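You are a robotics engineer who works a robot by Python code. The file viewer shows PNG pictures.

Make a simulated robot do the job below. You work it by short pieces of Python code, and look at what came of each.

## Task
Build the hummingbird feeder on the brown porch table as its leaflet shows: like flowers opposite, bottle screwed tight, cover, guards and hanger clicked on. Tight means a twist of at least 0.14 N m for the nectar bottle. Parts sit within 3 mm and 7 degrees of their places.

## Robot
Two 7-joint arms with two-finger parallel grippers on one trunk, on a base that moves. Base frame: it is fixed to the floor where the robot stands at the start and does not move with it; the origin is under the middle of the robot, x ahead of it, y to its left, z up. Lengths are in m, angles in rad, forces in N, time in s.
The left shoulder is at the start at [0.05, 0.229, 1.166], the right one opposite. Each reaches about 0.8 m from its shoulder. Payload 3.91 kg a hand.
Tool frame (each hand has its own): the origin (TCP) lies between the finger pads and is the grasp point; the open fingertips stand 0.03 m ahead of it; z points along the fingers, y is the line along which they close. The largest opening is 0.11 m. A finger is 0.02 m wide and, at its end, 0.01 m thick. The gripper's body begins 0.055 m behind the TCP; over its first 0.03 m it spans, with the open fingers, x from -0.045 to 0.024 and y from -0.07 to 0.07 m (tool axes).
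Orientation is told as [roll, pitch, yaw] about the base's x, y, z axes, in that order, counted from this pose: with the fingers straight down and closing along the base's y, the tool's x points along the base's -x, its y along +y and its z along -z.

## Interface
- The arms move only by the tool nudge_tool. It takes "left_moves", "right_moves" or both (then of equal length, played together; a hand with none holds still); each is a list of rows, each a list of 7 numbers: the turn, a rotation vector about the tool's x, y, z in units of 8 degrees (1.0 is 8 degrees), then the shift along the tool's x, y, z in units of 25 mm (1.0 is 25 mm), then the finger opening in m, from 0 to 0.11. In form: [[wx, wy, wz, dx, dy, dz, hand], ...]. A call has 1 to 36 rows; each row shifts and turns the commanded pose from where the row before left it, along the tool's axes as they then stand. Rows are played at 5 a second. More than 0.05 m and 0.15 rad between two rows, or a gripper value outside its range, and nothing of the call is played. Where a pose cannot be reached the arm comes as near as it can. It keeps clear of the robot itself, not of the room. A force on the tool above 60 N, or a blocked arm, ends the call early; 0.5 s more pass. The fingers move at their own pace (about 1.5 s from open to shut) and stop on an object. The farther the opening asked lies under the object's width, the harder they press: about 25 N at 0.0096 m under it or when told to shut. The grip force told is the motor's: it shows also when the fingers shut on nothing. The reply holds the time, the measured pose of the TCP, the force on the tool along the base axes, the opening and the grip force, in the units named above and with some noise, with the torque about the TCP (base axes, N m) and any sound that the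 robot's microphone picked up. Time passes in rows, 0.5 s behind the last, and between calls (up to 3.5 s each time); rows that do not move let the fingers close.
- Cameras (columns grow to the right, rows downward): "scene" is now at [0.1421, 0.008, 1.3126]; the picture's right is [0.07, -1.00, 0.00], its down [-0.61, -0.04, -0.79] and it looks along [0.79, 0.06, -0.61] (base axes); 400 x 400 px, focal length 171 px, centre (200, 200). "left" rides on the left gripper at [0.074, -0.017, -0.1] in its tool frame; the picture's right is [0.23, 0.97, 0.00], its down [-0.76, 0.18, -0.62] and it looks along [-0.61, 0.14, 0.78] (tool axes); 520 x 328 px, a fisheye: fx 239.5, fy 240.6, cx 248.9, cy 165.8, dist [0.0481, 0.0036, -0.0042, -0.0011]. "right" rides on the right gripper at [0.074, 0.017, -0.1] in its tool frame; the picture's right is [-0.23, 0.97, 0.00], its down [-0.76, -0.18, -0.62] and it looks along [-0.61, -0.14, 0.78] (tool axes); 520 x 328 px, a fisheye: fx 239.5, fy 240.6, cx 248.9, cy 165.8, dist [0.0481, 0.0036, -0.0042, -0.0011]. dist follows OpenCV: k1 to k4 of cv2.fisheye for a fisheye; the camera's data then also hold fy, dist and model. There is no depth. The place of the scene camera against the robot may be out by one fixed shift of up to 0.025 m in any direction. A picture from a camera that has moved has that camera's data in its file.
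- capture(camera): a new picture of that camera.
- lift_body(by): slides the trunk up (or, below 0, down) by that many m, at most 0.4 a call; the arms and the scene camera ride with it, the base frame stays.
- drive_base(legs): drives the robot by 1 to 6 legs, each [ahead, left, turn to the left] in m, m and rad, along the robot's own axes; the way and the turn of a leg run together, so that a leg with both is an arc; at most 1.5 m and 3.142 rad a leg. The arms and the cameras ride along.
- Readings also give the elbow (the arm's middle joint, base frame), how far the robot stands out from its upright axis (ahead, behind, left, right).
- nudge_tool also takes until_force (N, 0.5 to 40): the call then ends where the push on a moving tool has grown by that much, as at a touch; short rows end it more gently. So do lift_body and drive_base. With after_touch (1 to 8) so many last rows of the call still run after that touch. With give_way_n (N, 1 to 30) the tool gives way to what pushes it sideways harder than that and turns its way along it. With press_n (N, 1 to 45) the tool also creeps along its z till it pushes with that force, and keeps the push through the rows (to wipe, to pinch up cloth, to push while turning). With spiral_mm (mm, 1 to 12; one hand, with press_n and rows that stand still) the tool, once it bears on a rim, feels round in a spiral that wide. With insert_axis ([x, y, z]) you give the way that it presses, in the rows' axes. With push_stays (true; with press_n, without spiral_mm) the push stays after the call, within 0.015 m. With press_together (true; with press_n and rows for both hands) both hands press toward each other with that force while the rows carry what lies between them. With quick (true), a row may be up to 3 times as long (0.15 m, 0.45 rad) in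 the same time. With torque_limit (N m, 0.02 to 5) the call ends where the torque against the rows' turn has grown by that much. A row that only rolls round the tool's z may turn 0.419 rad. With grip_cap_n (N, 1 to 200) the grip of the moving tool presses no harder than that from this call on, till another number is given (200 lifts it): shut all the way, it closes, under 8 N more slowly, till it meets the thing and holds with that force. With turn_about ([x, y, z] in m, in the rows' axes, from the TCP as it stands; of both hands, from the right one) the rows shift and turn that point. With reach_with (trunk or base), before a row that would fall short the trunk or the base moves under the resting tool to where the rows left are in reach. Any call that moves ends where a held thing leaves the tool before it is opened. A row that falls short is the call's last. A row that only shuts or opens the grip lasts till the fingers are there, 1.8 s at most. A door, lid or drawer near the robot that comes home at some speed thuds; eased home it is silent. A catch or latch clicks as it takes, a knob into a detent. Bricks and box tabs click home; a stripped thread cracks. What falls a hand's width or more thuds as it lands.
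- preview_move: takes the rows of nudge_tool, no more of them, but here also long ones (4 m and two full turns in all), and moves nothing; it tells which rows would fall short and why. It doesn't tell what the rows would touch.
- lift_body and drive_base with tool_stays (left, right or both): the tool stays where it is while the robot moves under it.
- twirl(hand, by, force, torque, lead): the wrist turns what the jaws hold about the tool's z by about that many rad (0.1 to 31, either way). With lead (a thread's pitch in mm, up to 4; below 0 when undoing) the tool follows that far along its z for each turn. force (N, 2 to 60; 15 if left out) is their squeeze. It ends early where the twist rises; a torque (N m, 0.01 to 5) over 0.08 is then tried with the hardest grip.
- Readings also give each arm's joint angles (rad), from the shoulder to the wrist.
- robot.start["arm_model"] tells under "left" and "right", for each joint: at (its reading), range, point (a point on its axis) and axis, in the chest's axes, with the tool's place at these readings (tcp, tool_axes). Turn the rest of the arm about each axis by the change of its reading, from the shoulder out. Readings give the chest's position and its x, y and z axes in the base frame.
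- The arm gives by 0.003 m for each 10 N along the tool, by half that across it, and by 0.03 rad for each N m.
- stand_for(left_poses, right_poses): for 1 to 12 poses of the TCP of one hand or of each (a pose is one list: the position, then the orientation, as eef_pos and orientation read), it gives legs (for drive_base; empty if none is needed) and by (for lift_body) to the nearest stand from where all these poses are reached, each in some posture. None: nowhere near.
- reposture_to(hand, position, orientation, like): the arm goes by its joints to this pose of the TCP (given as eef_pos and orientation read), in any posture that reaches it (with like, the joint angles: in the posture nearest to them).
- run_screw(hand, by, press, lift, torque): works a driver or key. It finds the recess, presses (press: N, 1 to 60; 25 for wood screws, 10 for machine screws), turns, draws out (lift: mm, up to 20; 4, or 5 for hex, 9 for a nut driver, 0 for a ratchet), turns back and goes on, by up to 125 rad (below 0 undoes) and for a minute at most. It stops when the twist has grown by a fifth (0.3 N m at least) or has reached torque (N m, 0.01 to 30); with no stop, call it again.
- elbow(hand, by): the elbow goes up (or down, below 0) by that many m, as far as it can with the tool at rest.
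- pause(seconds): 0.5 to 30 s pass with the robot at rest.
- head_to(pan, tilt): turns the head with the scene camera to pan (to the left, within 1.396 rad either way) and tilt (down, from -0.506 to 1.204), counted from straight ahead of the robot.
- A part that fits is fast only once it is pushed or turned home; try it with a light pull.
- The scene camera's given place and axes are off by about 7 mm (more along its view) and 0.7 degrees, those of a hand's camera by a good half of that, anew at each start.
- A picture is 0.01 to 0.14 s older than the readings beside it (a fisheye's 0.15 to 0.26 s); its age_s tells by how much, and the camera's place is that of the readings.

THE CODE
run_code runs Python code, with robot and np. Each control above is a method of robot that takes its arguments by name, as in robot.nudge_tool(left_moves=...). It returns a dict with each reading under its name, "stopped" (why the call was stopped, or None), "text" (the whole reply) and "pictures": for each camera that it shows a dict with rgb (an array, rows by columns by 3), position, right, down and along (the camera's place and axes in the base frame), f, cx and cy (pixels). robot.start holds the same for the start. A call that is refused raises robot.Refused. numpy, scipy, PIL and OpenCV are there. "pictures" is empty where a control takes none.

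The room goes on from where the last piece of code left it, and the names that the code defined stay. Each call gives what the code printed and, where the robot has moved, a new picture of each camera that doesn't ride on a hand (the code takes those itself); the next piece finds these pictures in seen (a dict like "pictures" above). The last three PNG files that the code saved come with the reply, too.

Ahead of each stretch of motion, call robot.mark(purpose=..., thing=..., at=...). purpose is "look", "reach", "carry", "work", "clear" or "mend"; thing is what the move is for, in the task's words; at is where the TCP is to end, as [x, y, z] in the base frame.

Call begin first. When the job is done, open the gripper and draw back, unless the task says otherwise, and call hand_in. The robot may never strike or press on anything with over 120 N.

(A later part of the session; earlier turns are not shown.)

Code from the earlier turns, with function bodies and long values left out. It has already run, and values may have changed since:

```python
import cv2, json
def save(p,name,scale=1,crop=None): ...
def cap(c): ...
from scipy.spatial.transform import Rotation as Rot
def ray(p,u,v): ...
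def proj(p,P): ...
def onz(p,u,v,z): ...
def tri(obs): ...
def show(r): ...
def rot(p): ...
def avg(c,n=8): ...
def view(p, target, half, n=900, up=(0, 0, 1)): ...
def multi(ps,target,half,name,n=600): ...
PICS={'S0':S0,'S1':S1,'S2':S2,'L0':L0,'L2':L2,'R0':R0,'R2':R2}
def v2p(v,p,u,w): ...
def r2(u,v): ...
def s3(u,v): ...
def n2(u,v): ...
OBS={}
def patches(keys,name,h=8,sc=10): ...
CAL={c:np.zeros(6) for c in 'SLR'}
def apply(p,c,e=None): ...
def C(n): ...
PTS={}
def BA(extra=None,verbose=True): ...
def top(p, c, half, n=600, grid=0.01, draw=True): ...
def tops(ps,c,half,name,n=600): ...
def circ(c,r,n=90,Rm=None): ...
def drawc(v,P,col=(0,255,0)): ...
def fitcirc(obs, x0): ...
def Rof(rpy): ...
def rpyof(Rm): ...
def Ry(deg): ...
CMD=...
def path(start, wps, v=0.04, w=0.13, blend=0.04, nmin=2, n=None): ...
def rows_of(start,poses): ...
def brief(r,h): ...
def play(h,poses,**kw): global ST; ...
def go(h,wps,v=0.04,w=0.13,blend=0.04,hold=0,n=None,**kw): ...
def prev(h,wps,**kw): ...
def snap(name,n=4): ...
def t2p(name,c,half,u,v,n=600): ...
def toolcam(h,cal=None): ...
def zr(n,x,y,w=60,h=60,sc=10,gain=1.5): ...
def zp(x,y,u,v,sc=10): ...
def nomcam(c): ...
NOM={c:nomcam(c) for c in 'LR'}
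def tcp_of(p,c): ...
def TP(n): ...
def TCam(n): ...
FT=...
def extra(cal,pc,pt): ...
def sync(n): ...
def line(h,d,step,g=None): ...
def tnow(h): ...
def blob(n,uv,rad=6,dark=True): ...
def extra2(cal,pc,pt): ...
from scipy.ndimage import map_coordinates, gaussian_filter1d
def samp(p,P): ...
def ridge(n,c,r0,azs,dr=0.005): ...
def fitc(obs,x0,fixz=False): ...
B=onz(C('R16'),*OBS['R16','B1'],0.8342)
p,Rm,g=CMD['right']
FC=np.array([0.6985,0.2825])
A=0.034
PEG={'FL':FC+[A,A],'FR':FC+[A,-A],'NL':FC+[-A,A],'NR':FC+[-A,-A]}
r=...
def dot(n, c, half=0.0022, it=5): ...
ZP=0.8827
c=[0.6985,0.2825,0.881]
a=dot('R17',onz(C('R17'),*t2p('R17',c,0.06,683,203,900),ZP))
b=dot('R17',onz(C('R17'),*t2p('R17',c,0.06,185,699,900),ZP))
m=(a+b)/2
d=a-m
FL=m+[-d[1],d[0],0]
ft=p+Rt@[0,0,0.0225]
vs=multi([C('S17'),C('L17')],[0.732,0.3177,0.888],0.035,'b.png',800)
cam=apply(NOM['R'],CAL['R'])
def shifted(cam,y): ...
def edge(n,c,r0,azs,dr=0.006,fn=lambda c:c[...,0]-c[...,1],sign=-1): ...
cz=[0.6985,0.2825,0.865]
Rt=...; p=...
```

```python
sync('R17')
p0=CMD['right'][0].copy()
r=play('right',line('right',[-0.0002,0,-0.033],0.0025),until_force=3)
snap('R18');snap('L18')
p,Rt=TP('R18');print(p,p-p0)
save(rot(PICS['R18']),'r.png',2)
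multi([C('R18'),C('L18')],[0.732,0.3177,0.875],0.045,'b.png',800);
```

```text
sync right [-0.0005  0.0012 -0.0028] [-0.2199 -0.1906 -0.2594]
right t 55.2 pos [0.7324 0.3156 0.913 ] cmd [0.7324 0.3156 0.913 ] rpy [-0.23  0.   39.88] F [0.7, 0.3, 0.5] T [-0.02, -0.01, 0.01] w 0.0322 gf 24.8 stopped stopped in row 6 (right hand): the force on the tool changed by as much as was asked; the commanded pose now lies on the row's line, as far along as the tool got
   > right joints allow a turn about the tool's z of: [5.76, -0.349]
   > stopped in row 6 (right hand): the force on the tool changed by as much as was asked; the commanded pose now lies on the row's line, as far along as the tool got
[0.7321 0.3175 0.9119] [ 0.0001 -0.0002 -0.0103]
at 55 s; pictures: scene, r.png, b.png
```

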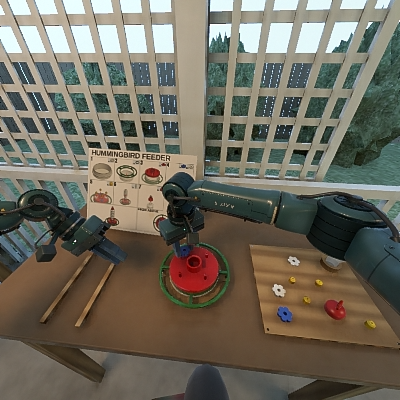

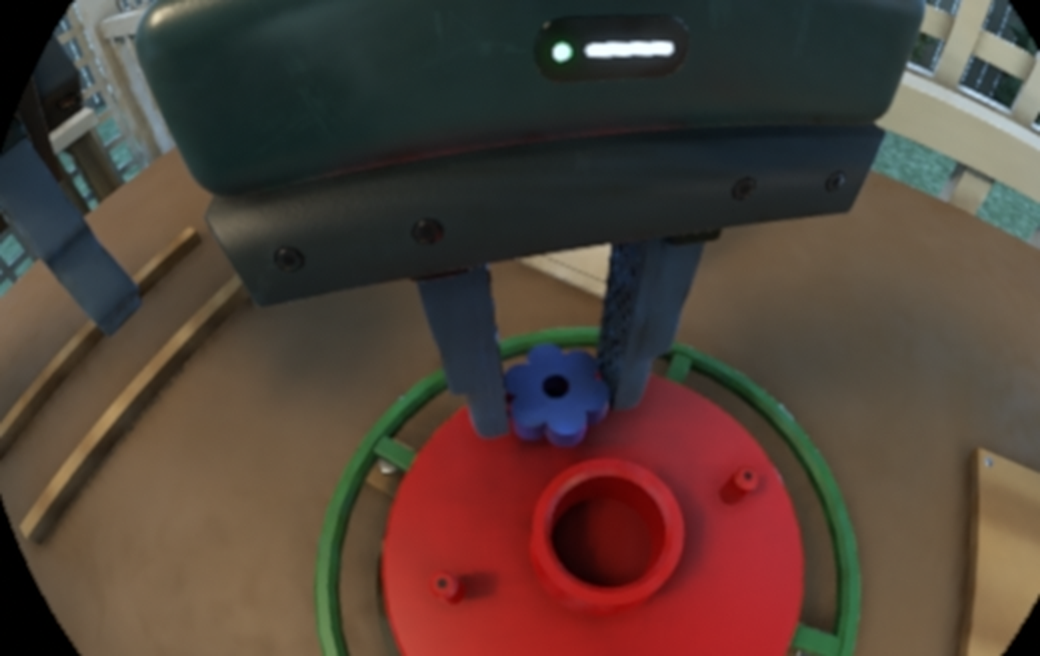

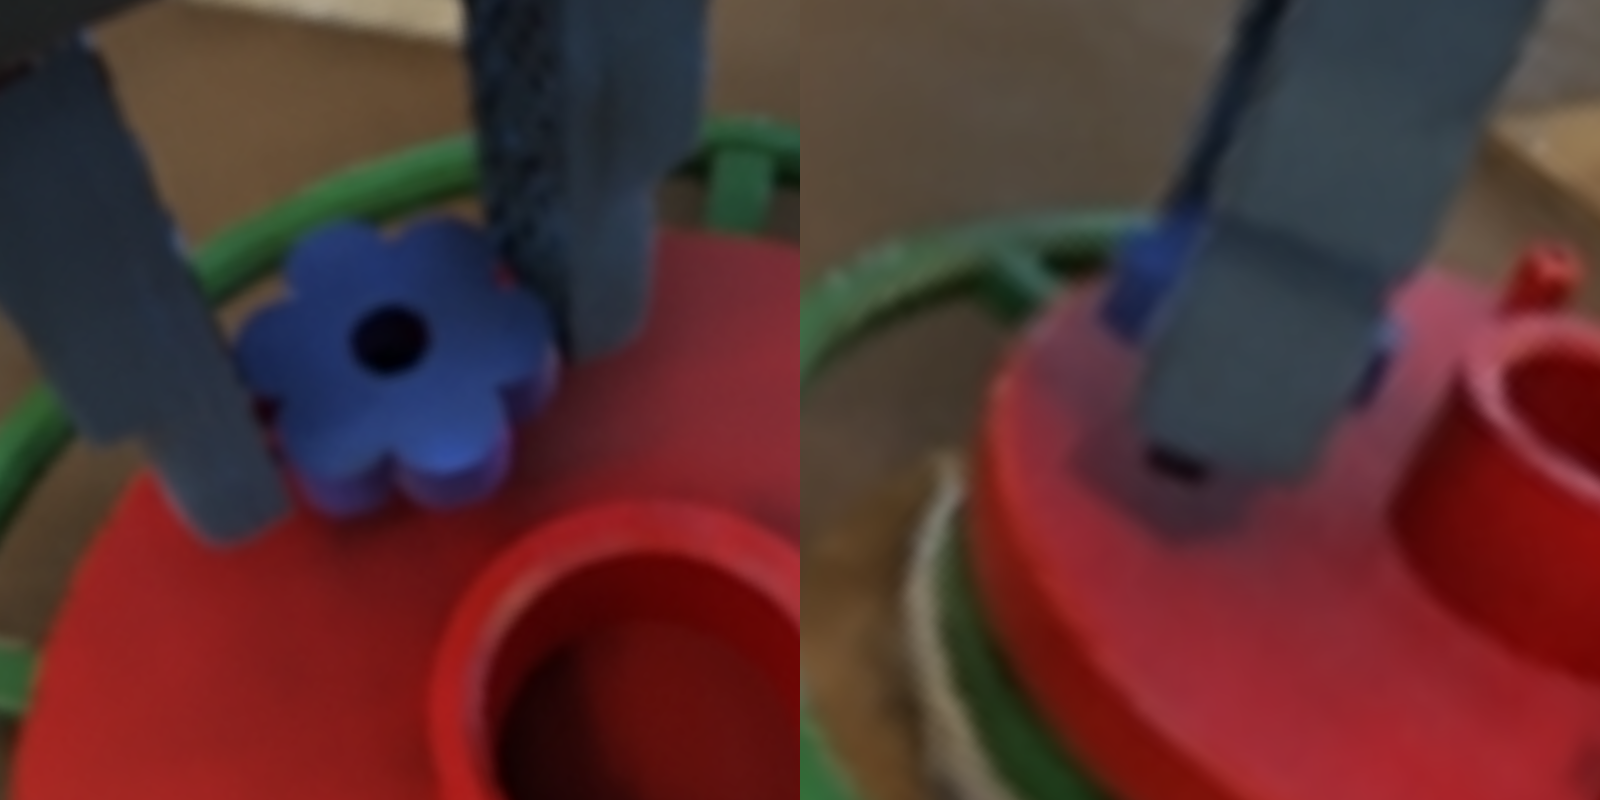

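```python
def pegs(n,names,z0=0.880,guess=None,verbose=True):
    g=guess or PEG;cam=C(n);o=cam['position']
    X={k:dot(n,[*g[k],z0],0.003) for k in names}
    X={k:dot(n,X[k],0.0022) for k in names}
    U={'FL':1+1j,'FR':1-1j,'NL':-1+1j,'NR':-1-1j}
    Am=np.array([[1,U[k]/2**.5] for k in names]);b=np.array([X[k][0]+1j*X[k][1] for k in names]);s=np.linalg.lstsq(Am,b,rcond=None)[0]
    sc=0.0475/abs(s[1]);out={}
    for k in list(U)+['C']:
        w=s[0]+s[1]*U.get(k,0)/2**.5;out[k]=o+(np.array([w.real,w.imag,z0])-o)*sc
    if verbose: print(n,'centre',out['C'],'rot',np.degrees(np.angle(s[1])).round(2),'res',np.abs(Am@s-b).round(5))
    return out
g={'FR':[0.7317,0.2513],'NL':[0.6652,0.3178]}
P17=pegs('R17',['FR','NL'],guess=g);P18=pegs('R18',['FR','NL'],guess=g)
p,Rt=TP('R18');print(P18['FL'],Rt.T@(P18['FL']-p))
def flower(c,az0,rt=0.0175,rp=0.0065):
    P=[]
    for i in range(6):
        a=np.radians(az0+60*i)
        for t in np.radians(np.linspace(-80,80,12)): P.append(np.array(c)+[(rt-rp)*np.cos(a)+rp*np.cos(a+t),(rt-rp)*np.sin(a)+rp*np.sin(a+t),0])
    return np.array(P)
v=view(C('R18'),P18['FL']+[0,0,0.004],0.024,1000);v['rgb']=(255*(v['rgb']/255)**0.55).astype(np.uint8)
drawc(v,flower(P18['FL'],40));drawc(v,flower(P18['FL']+[0,0,0.008],40),(255,255,0));drawc(v,circ(P18['FL'],0.0035,20));drawc(v,circ(P18['FL']+[0,0,0.008],0.0043,20),(255,255,0))
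save(v,'a.png')
```

```text
R17 centre [0.6989 0.2845 0.879 ] rot -0.04 res [0. 0.]
R18 centre [0.699  0.285  0.8814] rot -0.09 res [0. 0.]
[0.7326 0.3186 0.8814] [-0.0011  0.0007  0.0305]
at 55 s; pictures: a.png
```

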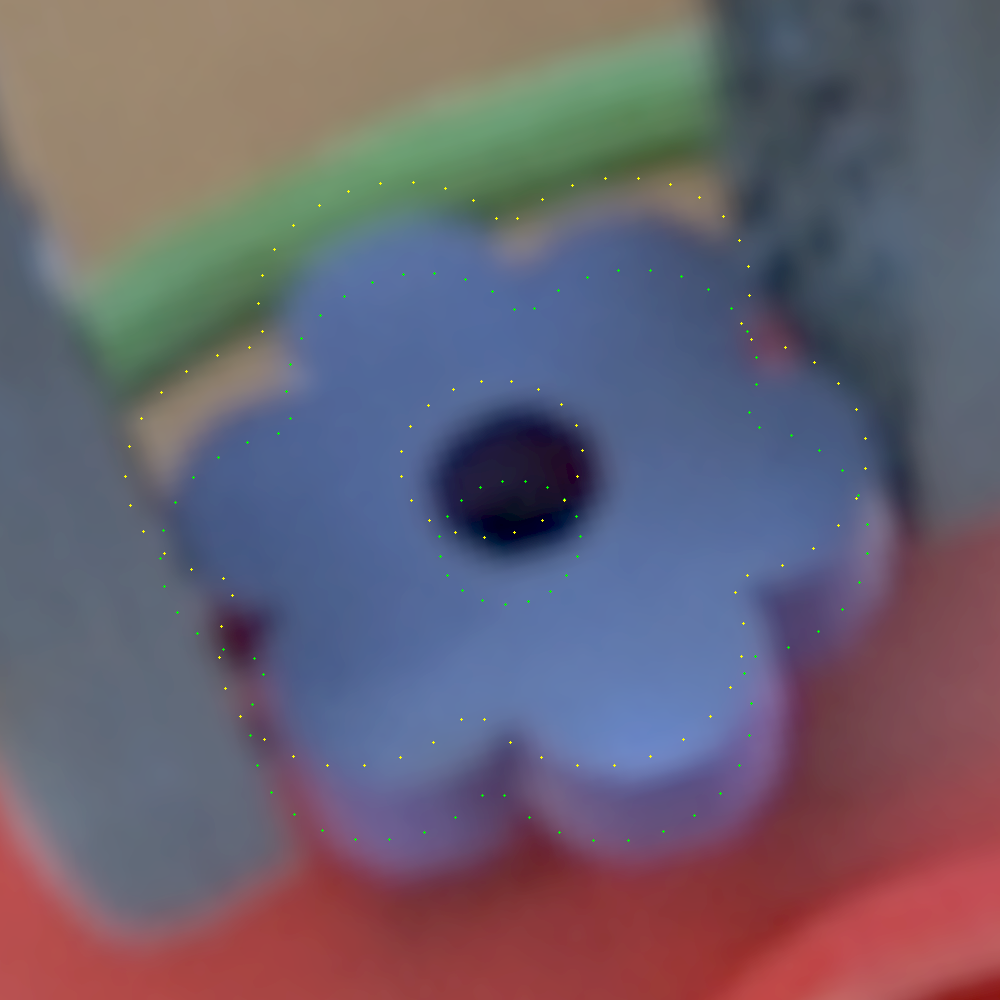

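```python
sync('R18')
p,Rm,g=CMD['right'];p0=p.copy()
q=p+[0.0003,0.0013,0.0]
ps=[(q,Rm,g)]+[(q+[0,0,-0.002*(i+1)],Rm,g) for i in range(11)]
r=play('right',ps,until_force=6)
snap('R19');snap('L19')
p,Rt=TP('R19');print(p,p-p0)
P19=pegs('R19',['FR','NL'],guess={'FR':[0.7325,0.2513],'NL':[0.6652,0.3183]});print(Rt.T@(P19['FL']-p))
multi([C('R19'),C('L19')],[0.732,0.3177,0.875],0.045,'b.png',800);
```

```text
sync right [-0.0003  0.0019 -0.0011] [-0.0844 -0.0485 -0.1052]
right t 58.1 pos [0.7337 0.3167 0.896 ] cmd [0.7337 0.3167 0.896 ] rpy [-0.23  0.   39.88] F [1.1, -0.5, 1.4] T [0.02, 0.01, 0.0] w 0.0322 gf 25.4 stopped stopped in row 12 (right hand): the force on the tool changed by as much as was asked; the commanded pose now lies on the row's line, as far along as the tool got
   > right joints allow a turn about the tool's z of: [5.934, -0.349]
   > stopped in row 12 (right hand): the force on the tool changed by as much as was asked; the commanded pose now lies on the row's line, as far along as the tool got
[0.7331 0.3183 0.8967] [ 0.001   0.0008 -0.0151]
R19 centre [0.6989 0.2847 0.8816] rot -0.05 res [0. 0.]
[0.0005 0.0004 0.0151]
at 58 s; pictures: scene, b.png
```

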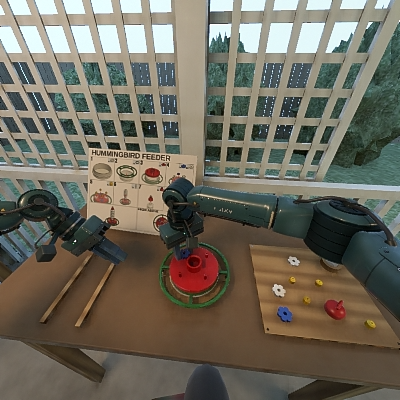

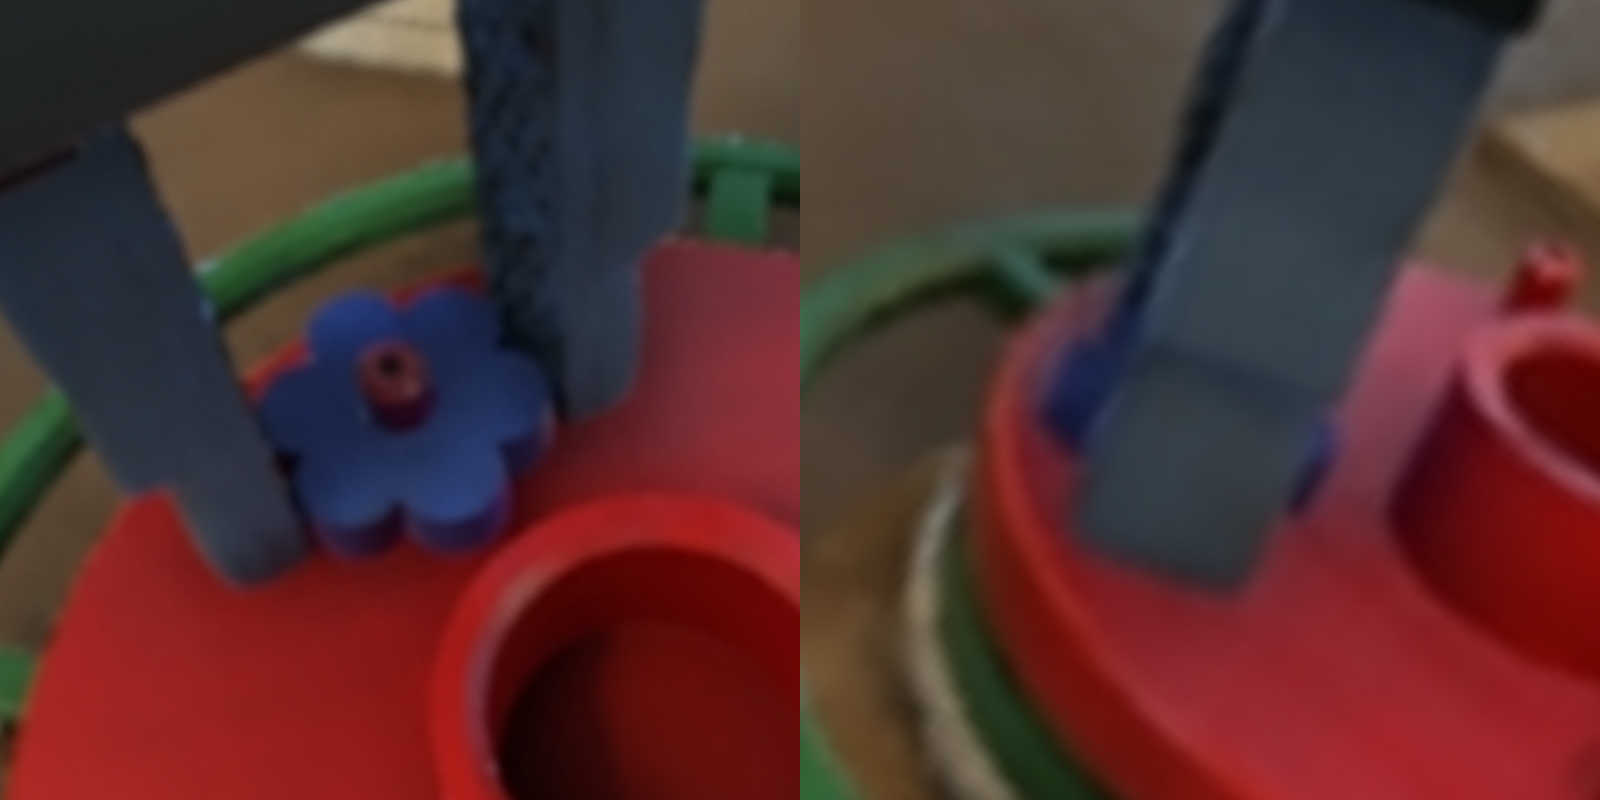

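```python
snap('R20');snap('S20');snap('L20')
P20=pegs('R20',['FR','NL','FL'],guess={k:P19[k][:2] for k in PEG},z0=0.8816)
p,Rt=TP('R20');print(p,Rt.T@(P20['FL']-p))
print('bottle top',tri([(C('S2'),*s3(1085,663)),(C('S0'),*s3(750,488)),(C('S1'),*s3(776,271))]))
BO=np.array([0.768,-0.137])
vs=[view(C(n),[*BO,0.92],0.13,600) for n in ('S2','R16','L17')]
for v in vs:
    drawc(v,[[*BO,z] for z in np.arange(0.82,1.03,0.01)])
    for z in (0.9,0.95,1.0): drawc(v,circ([*BO,z],0.03,30),(0,255,255))
save(np.hstack([v['rgb'] for v in vs]),'a.png')
v=view(C('L20'),p+[0,0,0.07],0.16,900)
for z in (-0.055,-0.085,-0.12,-0.15,-0.19):
    drawc(v,[p+Rt@[x,0,z] for x in np.arange(-0.06,0.121,0.01)])
save(v,'b.png')
```

```text
R20 centre [0.6989 0.2847 0.8815] rot -0.04 res [0.0001 0.0001 0.0001]
[0.7331 0.3183 0.8967] [0.0005 0.0004 0.0152]
bottle top (array([ 0.7679, -0.1363,  1.0137]), [0.0011, 0.0012, 0.0022])
at 58 s; pictures: a.png, b.png
```

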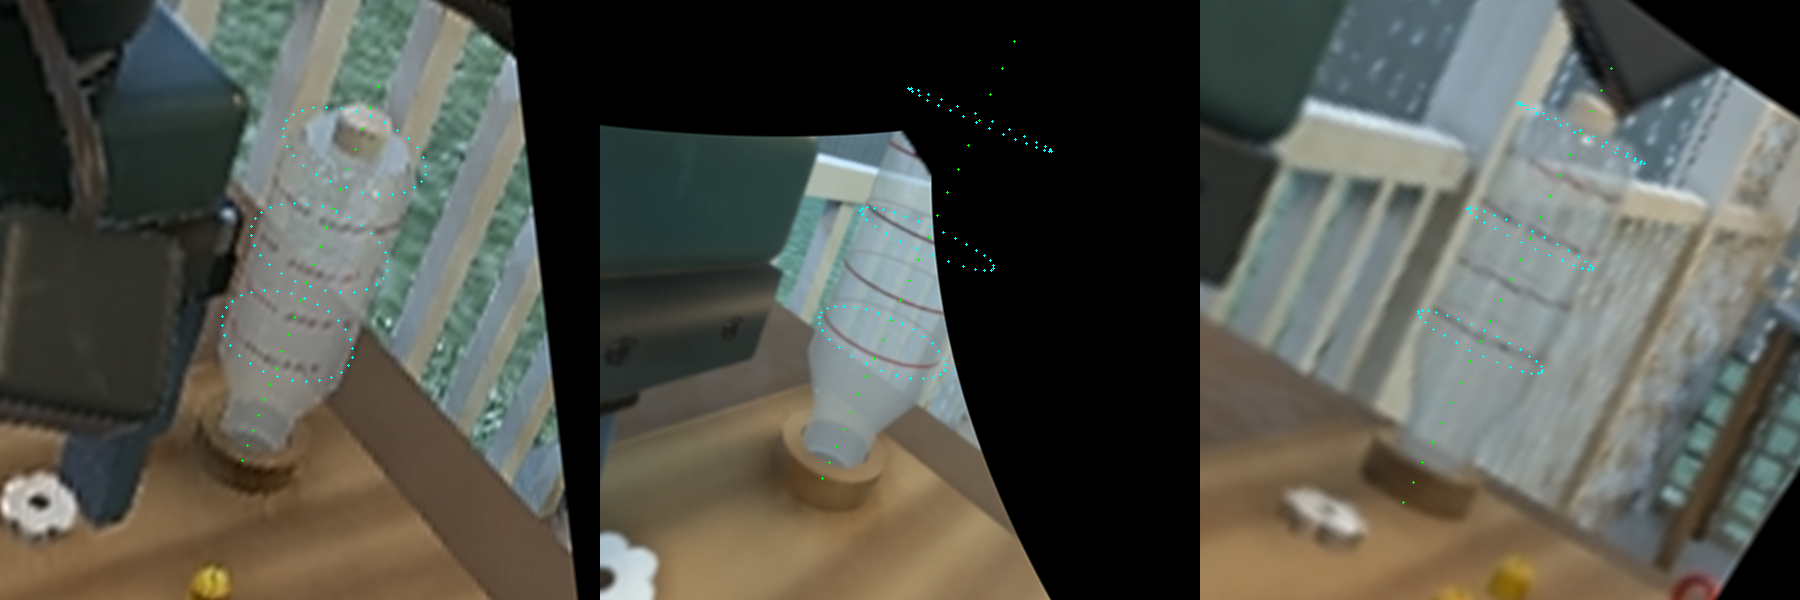

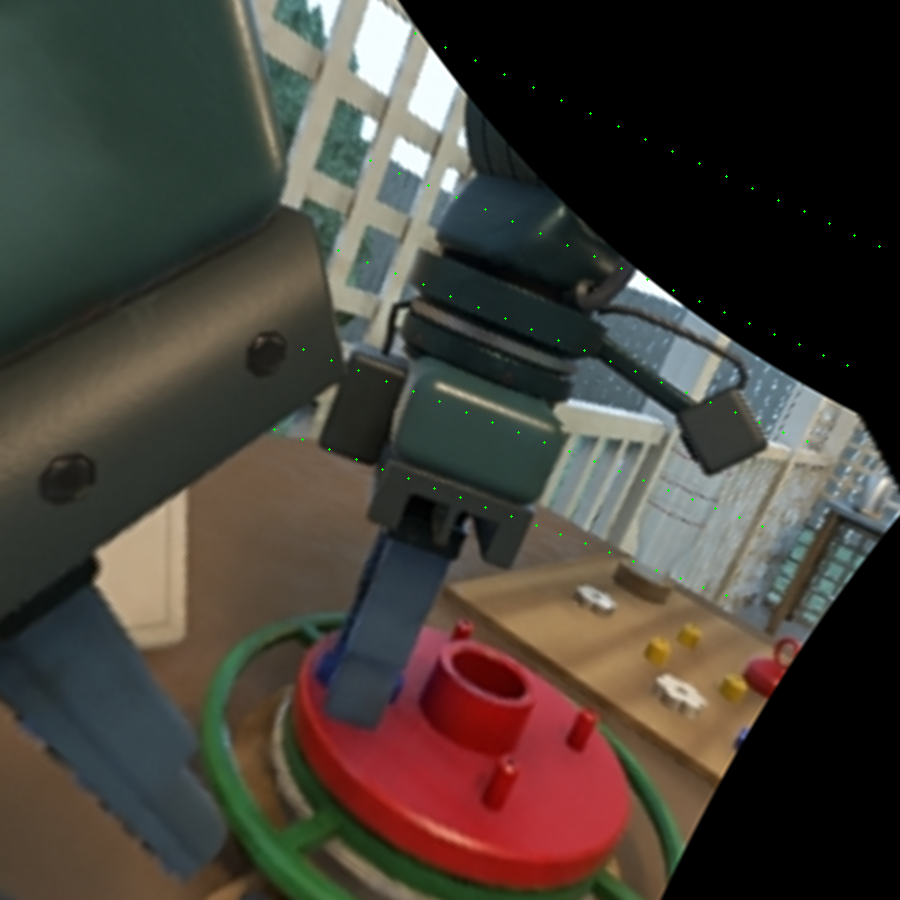

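```python
def fl(x): return [float(a) for a in x]
def release_and_pick(what,name,xy,yaw,w_rel,w_open,zg,via=None,zc=0.945):
    p,Rm,g=CMD['right']
    robot.mark(purpose="clear",thing=what,at=fl([p[0],p[1],zc]))
    play('right',[(p,Rm,w_rel)]*2)
    robot.mark(purpose="reach",thing=name,at=fl([xy[0],xy[1],zg]))
    wp=[([p[0],p[1],zc+0.01],None,None)]+(via or [])+[([xy[0],xy[1],0.925],Ry(yaw),w_open),([xy[0],xy[1],zg],None,None)]
    return go('right',wp,blend=0.03)
def grip_and_carry(name,pic,t,yaw,zh,zend,wr,via=None,**kw):
    p,Rm,g=CMD['right']
    r=play('right',[(p,Rm,0.0)]*3,**kw)
    snap(pic,3)
    if not wr[0]<r['right_gripper_width']<wr[1]:
        print('BAD GRIP');return False
    sync(pic)
    robot.mark(purpose="carry",thing=name,at=fl([t[0],t[1],zend]))
    go('right',[([p[0],p[1],0.945],None,None)]+(via or [])+[([t[0],t[1],0.955],Ry(yaw),None),([t[0],t[1],zh],None,None)],blend=0.035,hold=1)
    return True
sync('R20')
PEG={k:P20[k][:2] for k in PEG}
W=PTS['W1'][:2]+[0.0005,0.0005]
r=release_and_pick('blue flower','white flower',W,-95,0.046,0.048,0.860,via=[([0.757,0.06,0.94],Ry(-90),None)])
snap('R21');snap('S21');save(rot(PICS['R21']),'r.png',2)
p,Rt=TP('R21');print(p)
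tops([C('R21')],[p[0],p[1],0.836],0.03,'a.png')
```

```text
sync right [-0.0006  0.0016  0.0007] [-0.1122 -0.0387 -0.1163]
right t 58.9 pos [0.7337 0.3166 0.8961] cmd [0.7331 0.3183 0.8967] rpy [-0.23  0.   39.82] F [0.4, -0.6, 0.9] T [0.0, 0.02, 0.0] w 0.0462 gf 0.0 stopped None
   > right joints allow a turn about the tool's z of: [5.934, -0.349]
right t 64.0 pos [ 0.7678 -0.0272  0.8597] cmd [ 0.7663 -0.0254  0.86  ] rpy [ -0.17   0.17 -94.88] F [-0.3, 1.4, -0.3] T [-0.01, 0.0, 0.02] w 0.0462 gf 0.1 stopped None
   > right joints allow a turn about the tool's z of: [3.84, -2.269]
[ 0.7661 -0.0286  0.8585]
at 64 s; pictures: scene, r.png, a.png
```

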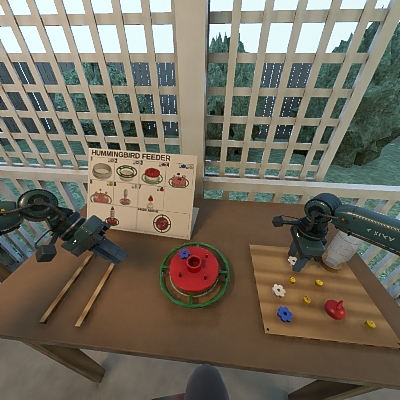

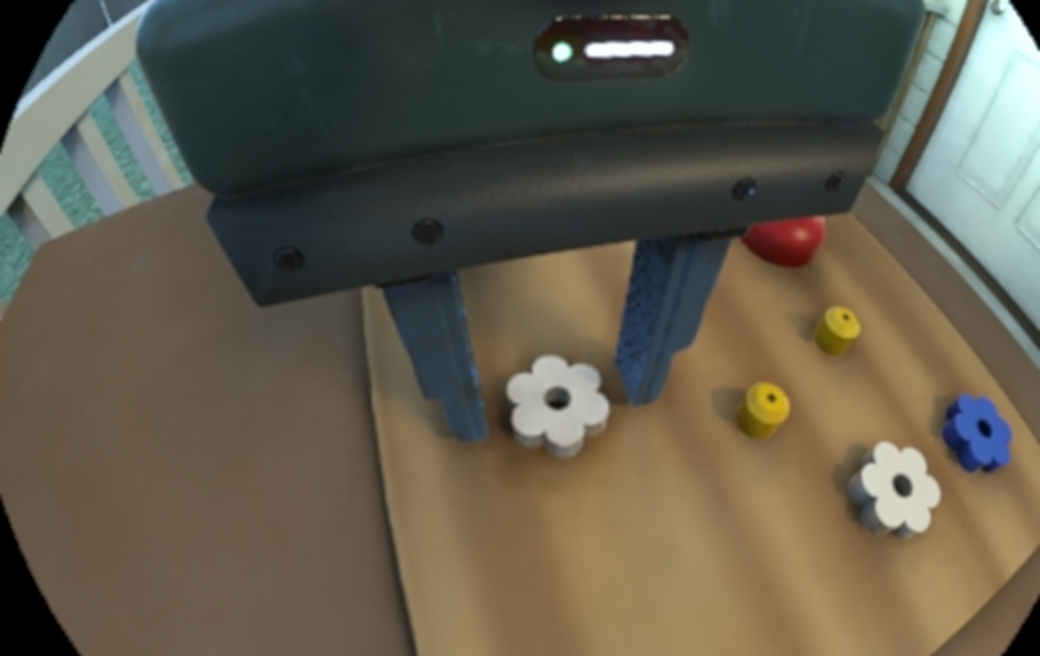

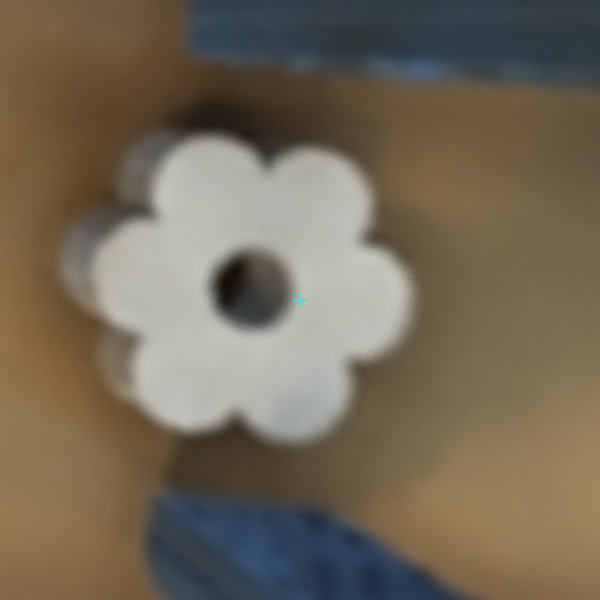

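```python
snap('R21');print(PICS['R21']['age_s'])
p,Rt=TP('R21');print(p)
tops([C('R21')],[p[0],p[1],0.836],0.03,'a.png')
```

```text
0.211
[ 0.7661 -0.0286  0.8585]
at 64 s; pictures: a.png
```

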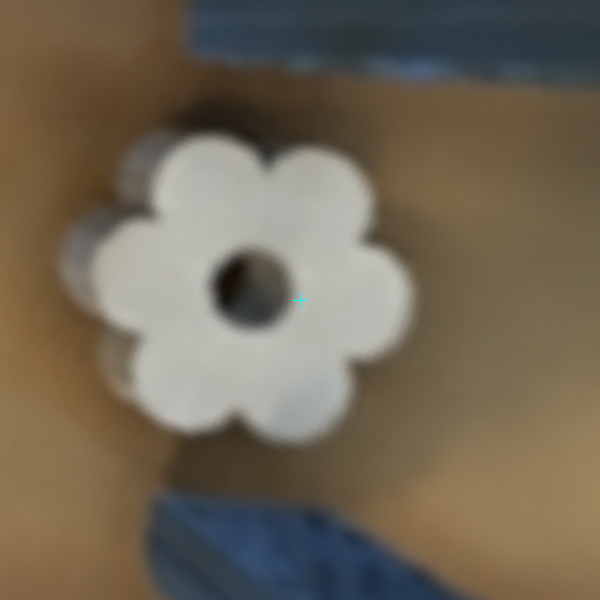

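```python
def grip_and_carry(name,pic,t,yaw,zh,zend,wr,via=None,**kw):
    p,Rm,g=CMD['right']
    r=play('right',[(p,Rm,0.0)]*3,**kw)
    snap(pic,3)
    if not wr[0]<r['right_gripper_width']<wr[1]:
        print('BAD GRIP');return False
    sync(pic);p=CMD['right'][0]
    robot.mark(purpose="carry",thing=name,at=fl([t[0],t[1],zend]))
    go('right',[([p[0],p[1],0.945],None,None)]+(via or [])+[([t[0],t[1],0.955],Ry(yaw),None),([t[0],t[1],zh],None,None)],blend=0.035,hold=2)
    return True
ok=grip_and_carry('white flower','R22',PEG['FR'],-45,0.919,0.897,(0.028,0.037),via=[([0.757,0.04,0.95],None,None)])
snap('R23');snap('L23')
save(np.vstack([rot(PICS['R22']),rot(PICS['R23'])]),'r.png',2)
p,Rt=TP('R22');print(p)
p2,Rt2=TP('R23');print(p2)
save(np.hstack([top(C('R22'),[p[0],p[1],0.836],0.03),top(C('R23'),p2+Rt2@[0,0,p[2]-0.836],0.03),top(C('R23'),P20['C'],0.06)]),'a.png')
```

```text
right t 64.9 pos [ 0.7677 -0.0271  0.8596] cmd [ 0.7663 -0.0254  0.86  ] rpy [ -0.17   0.17 -94.88] F [0.8, -0.1, 0.2] T [-0.02, -0.02, 0.0] w 0.0323 gf 25.2 stopped None
   > right joints allow a turn about the tool's z of: [3.84, -2.269]
sync right [-0.0003 -0.003  -0.0016] [0.0766 0.2063 0.191 ]
right t 68.2 pos [0.7344 0.2517 0.9206] cmd [0.7325 0.251  0.919 ] rpy [  0.     0.   -45.21] F [0.3, 0.7, -0.1] T [0.01, 0.02, -0.04] w 0.0323 gf 25.0 stopped None
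   > right joints allow a turn about the tool's z of: [4.189, -1.92]
[ 0.766  -0.0285  0.8584]
[0.7347 0.2523 0.9204]
at 68 s; pictures: scene, r.png, a.png
```

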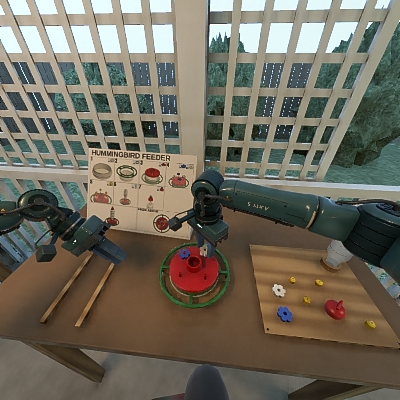

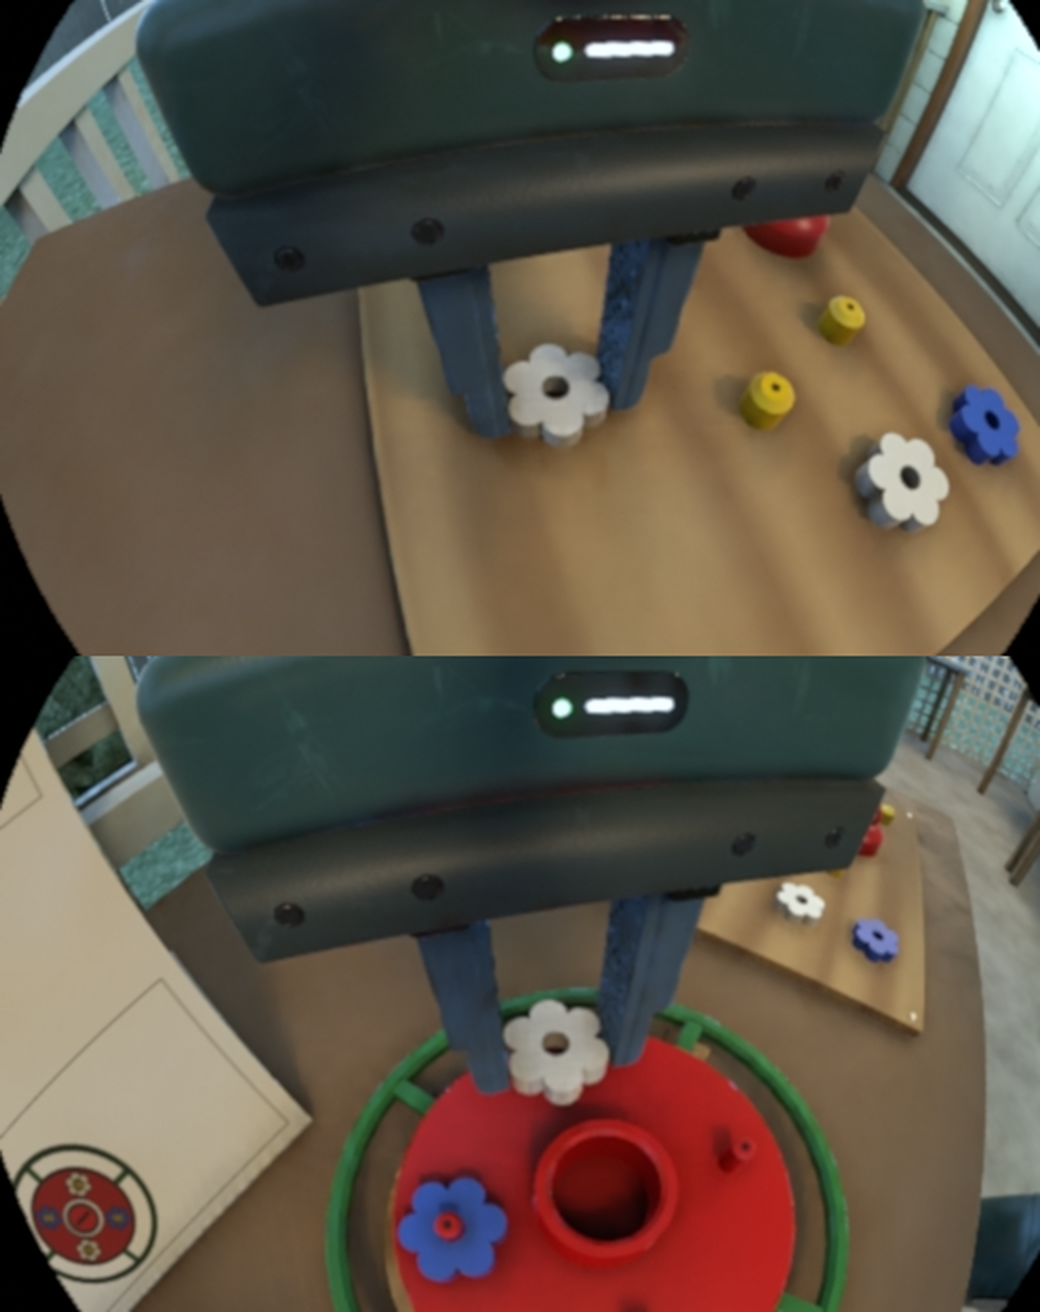

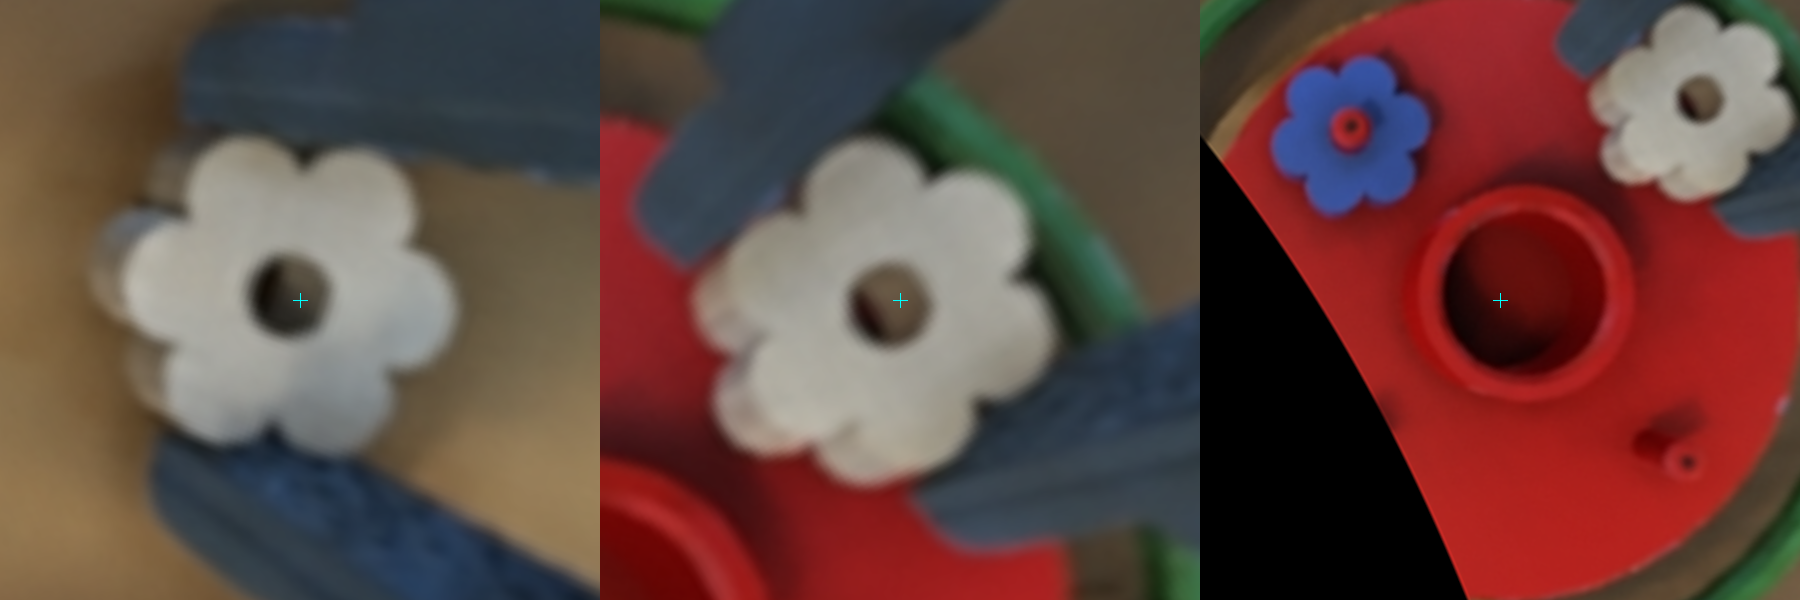

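```python
def sh(d): return {k:P20[k][:2]+d for k in PEG}
P23=pegs('R23',['FL','NR'],guess=sh([0.0012,-0.0038]),z0=0.8815)
p,Rt=TP('R23');print(Rt.T@(P23['FR']-p))
def hole(n,zt,r=0.0042,fn=lambda c:c[...,2],c0=(0,0)):
    p,Rt=TP(n);c=p+Rt@[c0[0],c0[1],zt]
    for i in range(2):
        x,e=fitc([edge(n,c,r,np.arange(0,360,10),0.0025,fn,1)],list(c)+[r],True);c[:2]=x[:2]
    return Rt.T@(c-p),x[3],e
print(hole('R18',0.0225),hole('R23',0.0225))
save(view(C('R23'),[0.872,0.425,0.87],0.07,800),'a.png')
tops([C('L16'),C('L20'),C('L23')],[0.6985,0.2825,0.8825],0.06,'b.png')
```

```text
R23 centre [0.7002 0.2808 0.8817] rot 0.02 res [0. 0.]
[-0.0029 -0.0043  0.0387]
(array([0.0007, 0.0002, 0.0225]), np.float64(0.0039882371417741085), np.float64(7.728705564857396e-05)) (array([0.001 , 0.0004, 0.0225]), np.float64(0.004098055500427011), np.float64(6.997884593189577e-05))
at 68 s; pictures: a.png, b.png
```

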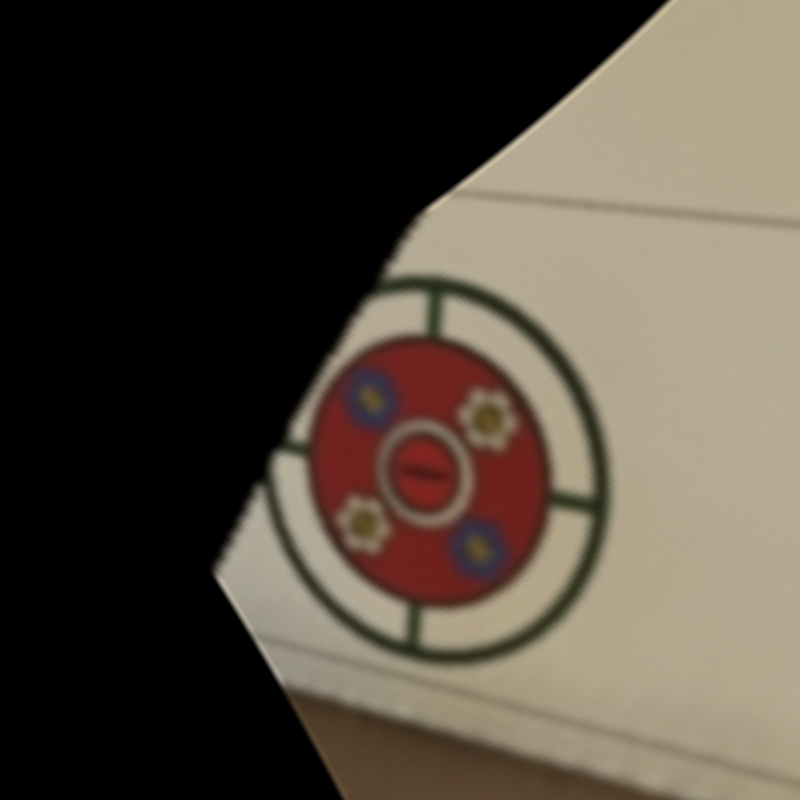

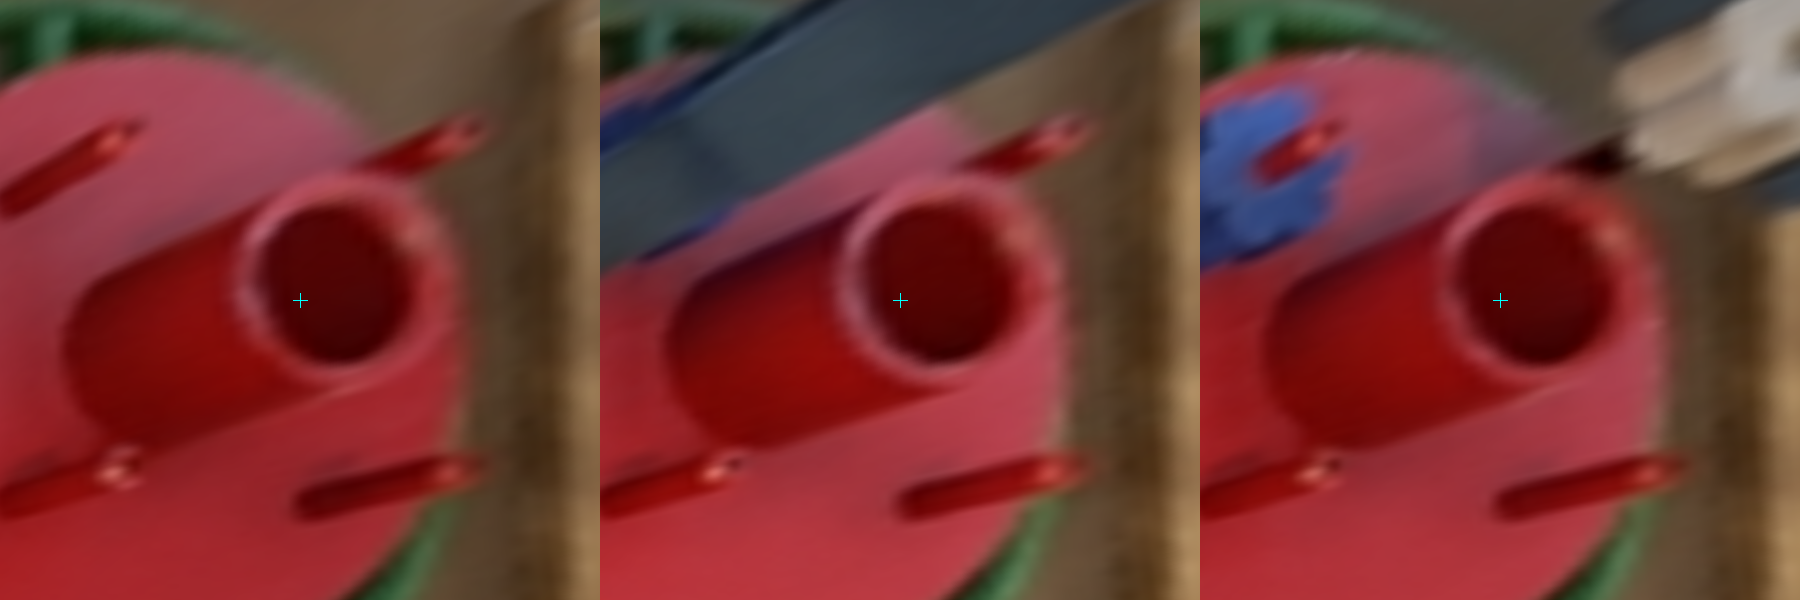

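```python
snap('R23',12)
v=view(C('R23'),[0.872,0.425,0.87],0.07,800)
src=np.float32([[371,399],[488,420],[478,549],[364,524]]);a=150;dst=np.float32([[500-a,500-a],[500+a,500-a],[500+a,500+a],[500-a,500+a]])
im=cv2.warpPerspective(v['rgb'],cv2.getPerspectiveTransform(src,dst),(1000,1000),flags=cv2.INTER_CUBIC)
save(np.clip(im*1.5,0,255).astype(np.uint8),'a.png')
```

```text
at 68 s; pictures: a.png
```

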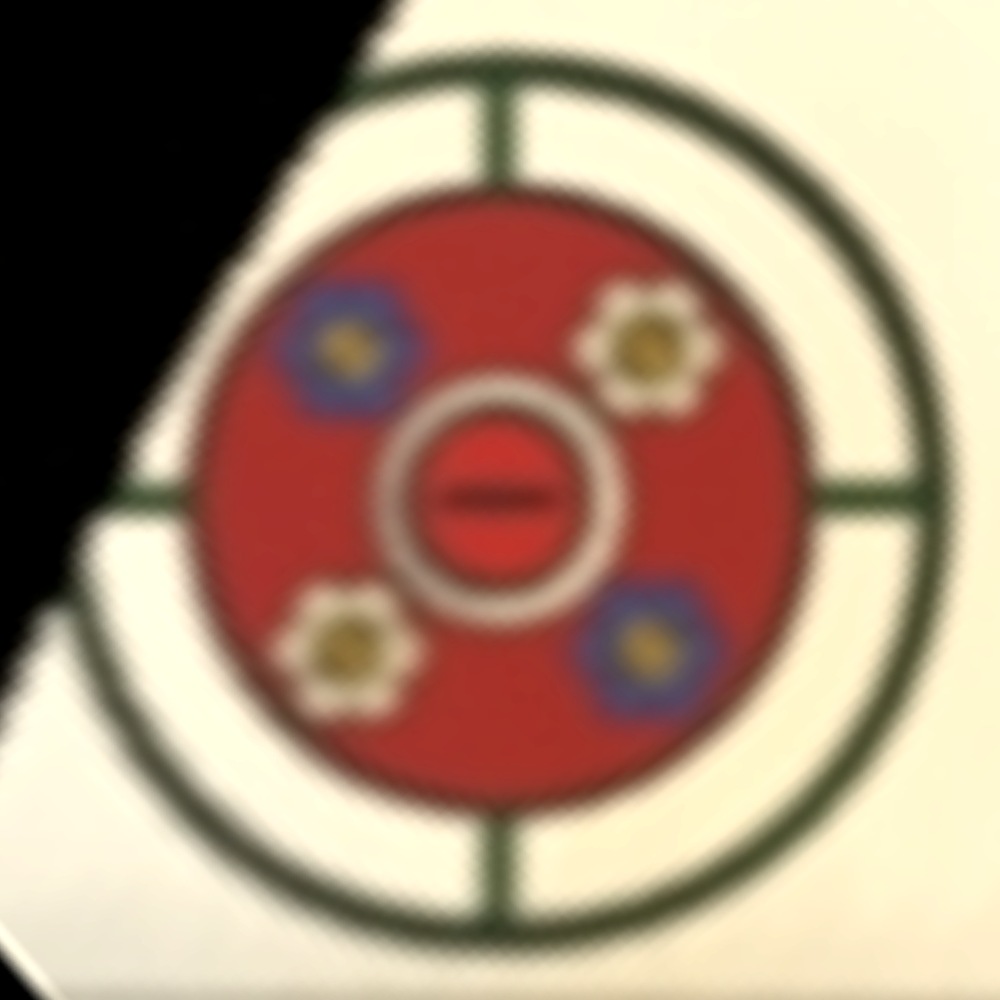

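```python
def correct(n,Pt,ht,yaw=None):
    # world shift that puts the held point ht (tool frame) over Pt, as seen in picture n
    p,Rt=TP(n);Rn=Rt if yaw is None else Rot.from_euler('z',np.radians(yaw)-rpyof(Rt)[2]).as_matrix()@Rt
    e=Rt.T@(Pt-(p+Rn@ht));d=Rt@np.array([e[0],e[1],0]);d[2]=0;print('correction',d,'target in tool',Rt.T@(Pt-p));return d
ht=np.array([0.0008,0.0005,0.03])
d=correct('R23',P23['FR'],ht,-30)
p,Rm,g=CMD['right']
r=go('right',[(p+d+[0,0,-0.005],Ry(-30),None)],v=0.01,hold=1)
snap('R24')
P24=pegs('R24',['FL','NR'],guess={k:P23[k][:2] for k in PEG},z0=0.8815)
d=correct('R24',P24['FR'],ht)
def insert(d,depth,step=0.0025,f=6):
    p,Rm,g=CMD['right'];q=p+d
    ps=[(q,Rm,g)]+[(q+[0,0,-step*(i+1)],Rm,g) for i in range(int(np.ceil(depth/step)))]
    return play('right',ps,until_force=f)
if np.linalg.norm(d)<0.003:
    r=insert(d,0.026)
    snap('R25');snap('L25')
    p,Rt=TP('R25');print(p)
    P25=pegs('R25',['FL','NR'],guess={k:P24[k][:2] for k in PEG},z0=0.8815);print(Rt.T@(P25['FR']-p))
    multi([C('R25'),C('L25')],P25['FR']-[0,0,0.006],0.045,'b.png',800)
```

```text
correction [-0.0005 -0.0059  0.    ] target in tool [-0.0029 -0.0043  0.0387]
right t 69.6 pos [0.7342 0.2466 0.914 ] cmd [0.7319 0.2451 0.914 ] rpy [  0.11   0.11 -30.31] F [0.6, 0.9, -0.6] T [-0.01, 0.0, 0.01] w 0.0323 gf 24.9 stopped None
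   > right joints allow a turn about the tool's z of: [4.538, -1.571]
R24 centre [0.7004 0.2778 0.8758] rot -2.79 res [0. 0.]
correction [-0.0006 -0.0049  0.    ] target in tool [-0.0012 -0.004   0.0381]
at 70 s; pictures: scene
```

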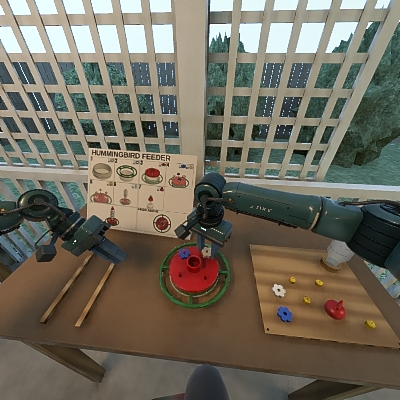

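```python
save(rot(PICS['R24']),'r.png',2)
tops([C('R23'),C('R24')],P23['C'],0.06,'a.png',900)
print(TP('R24')[0],np.degrees(rpyof(TP('R24')[1])))
```

```text
[0.7333 0.2466 0.9139] [  0.0288   0.0346 -30.3561]
at 70 s; pictures: r.png, a.png
```

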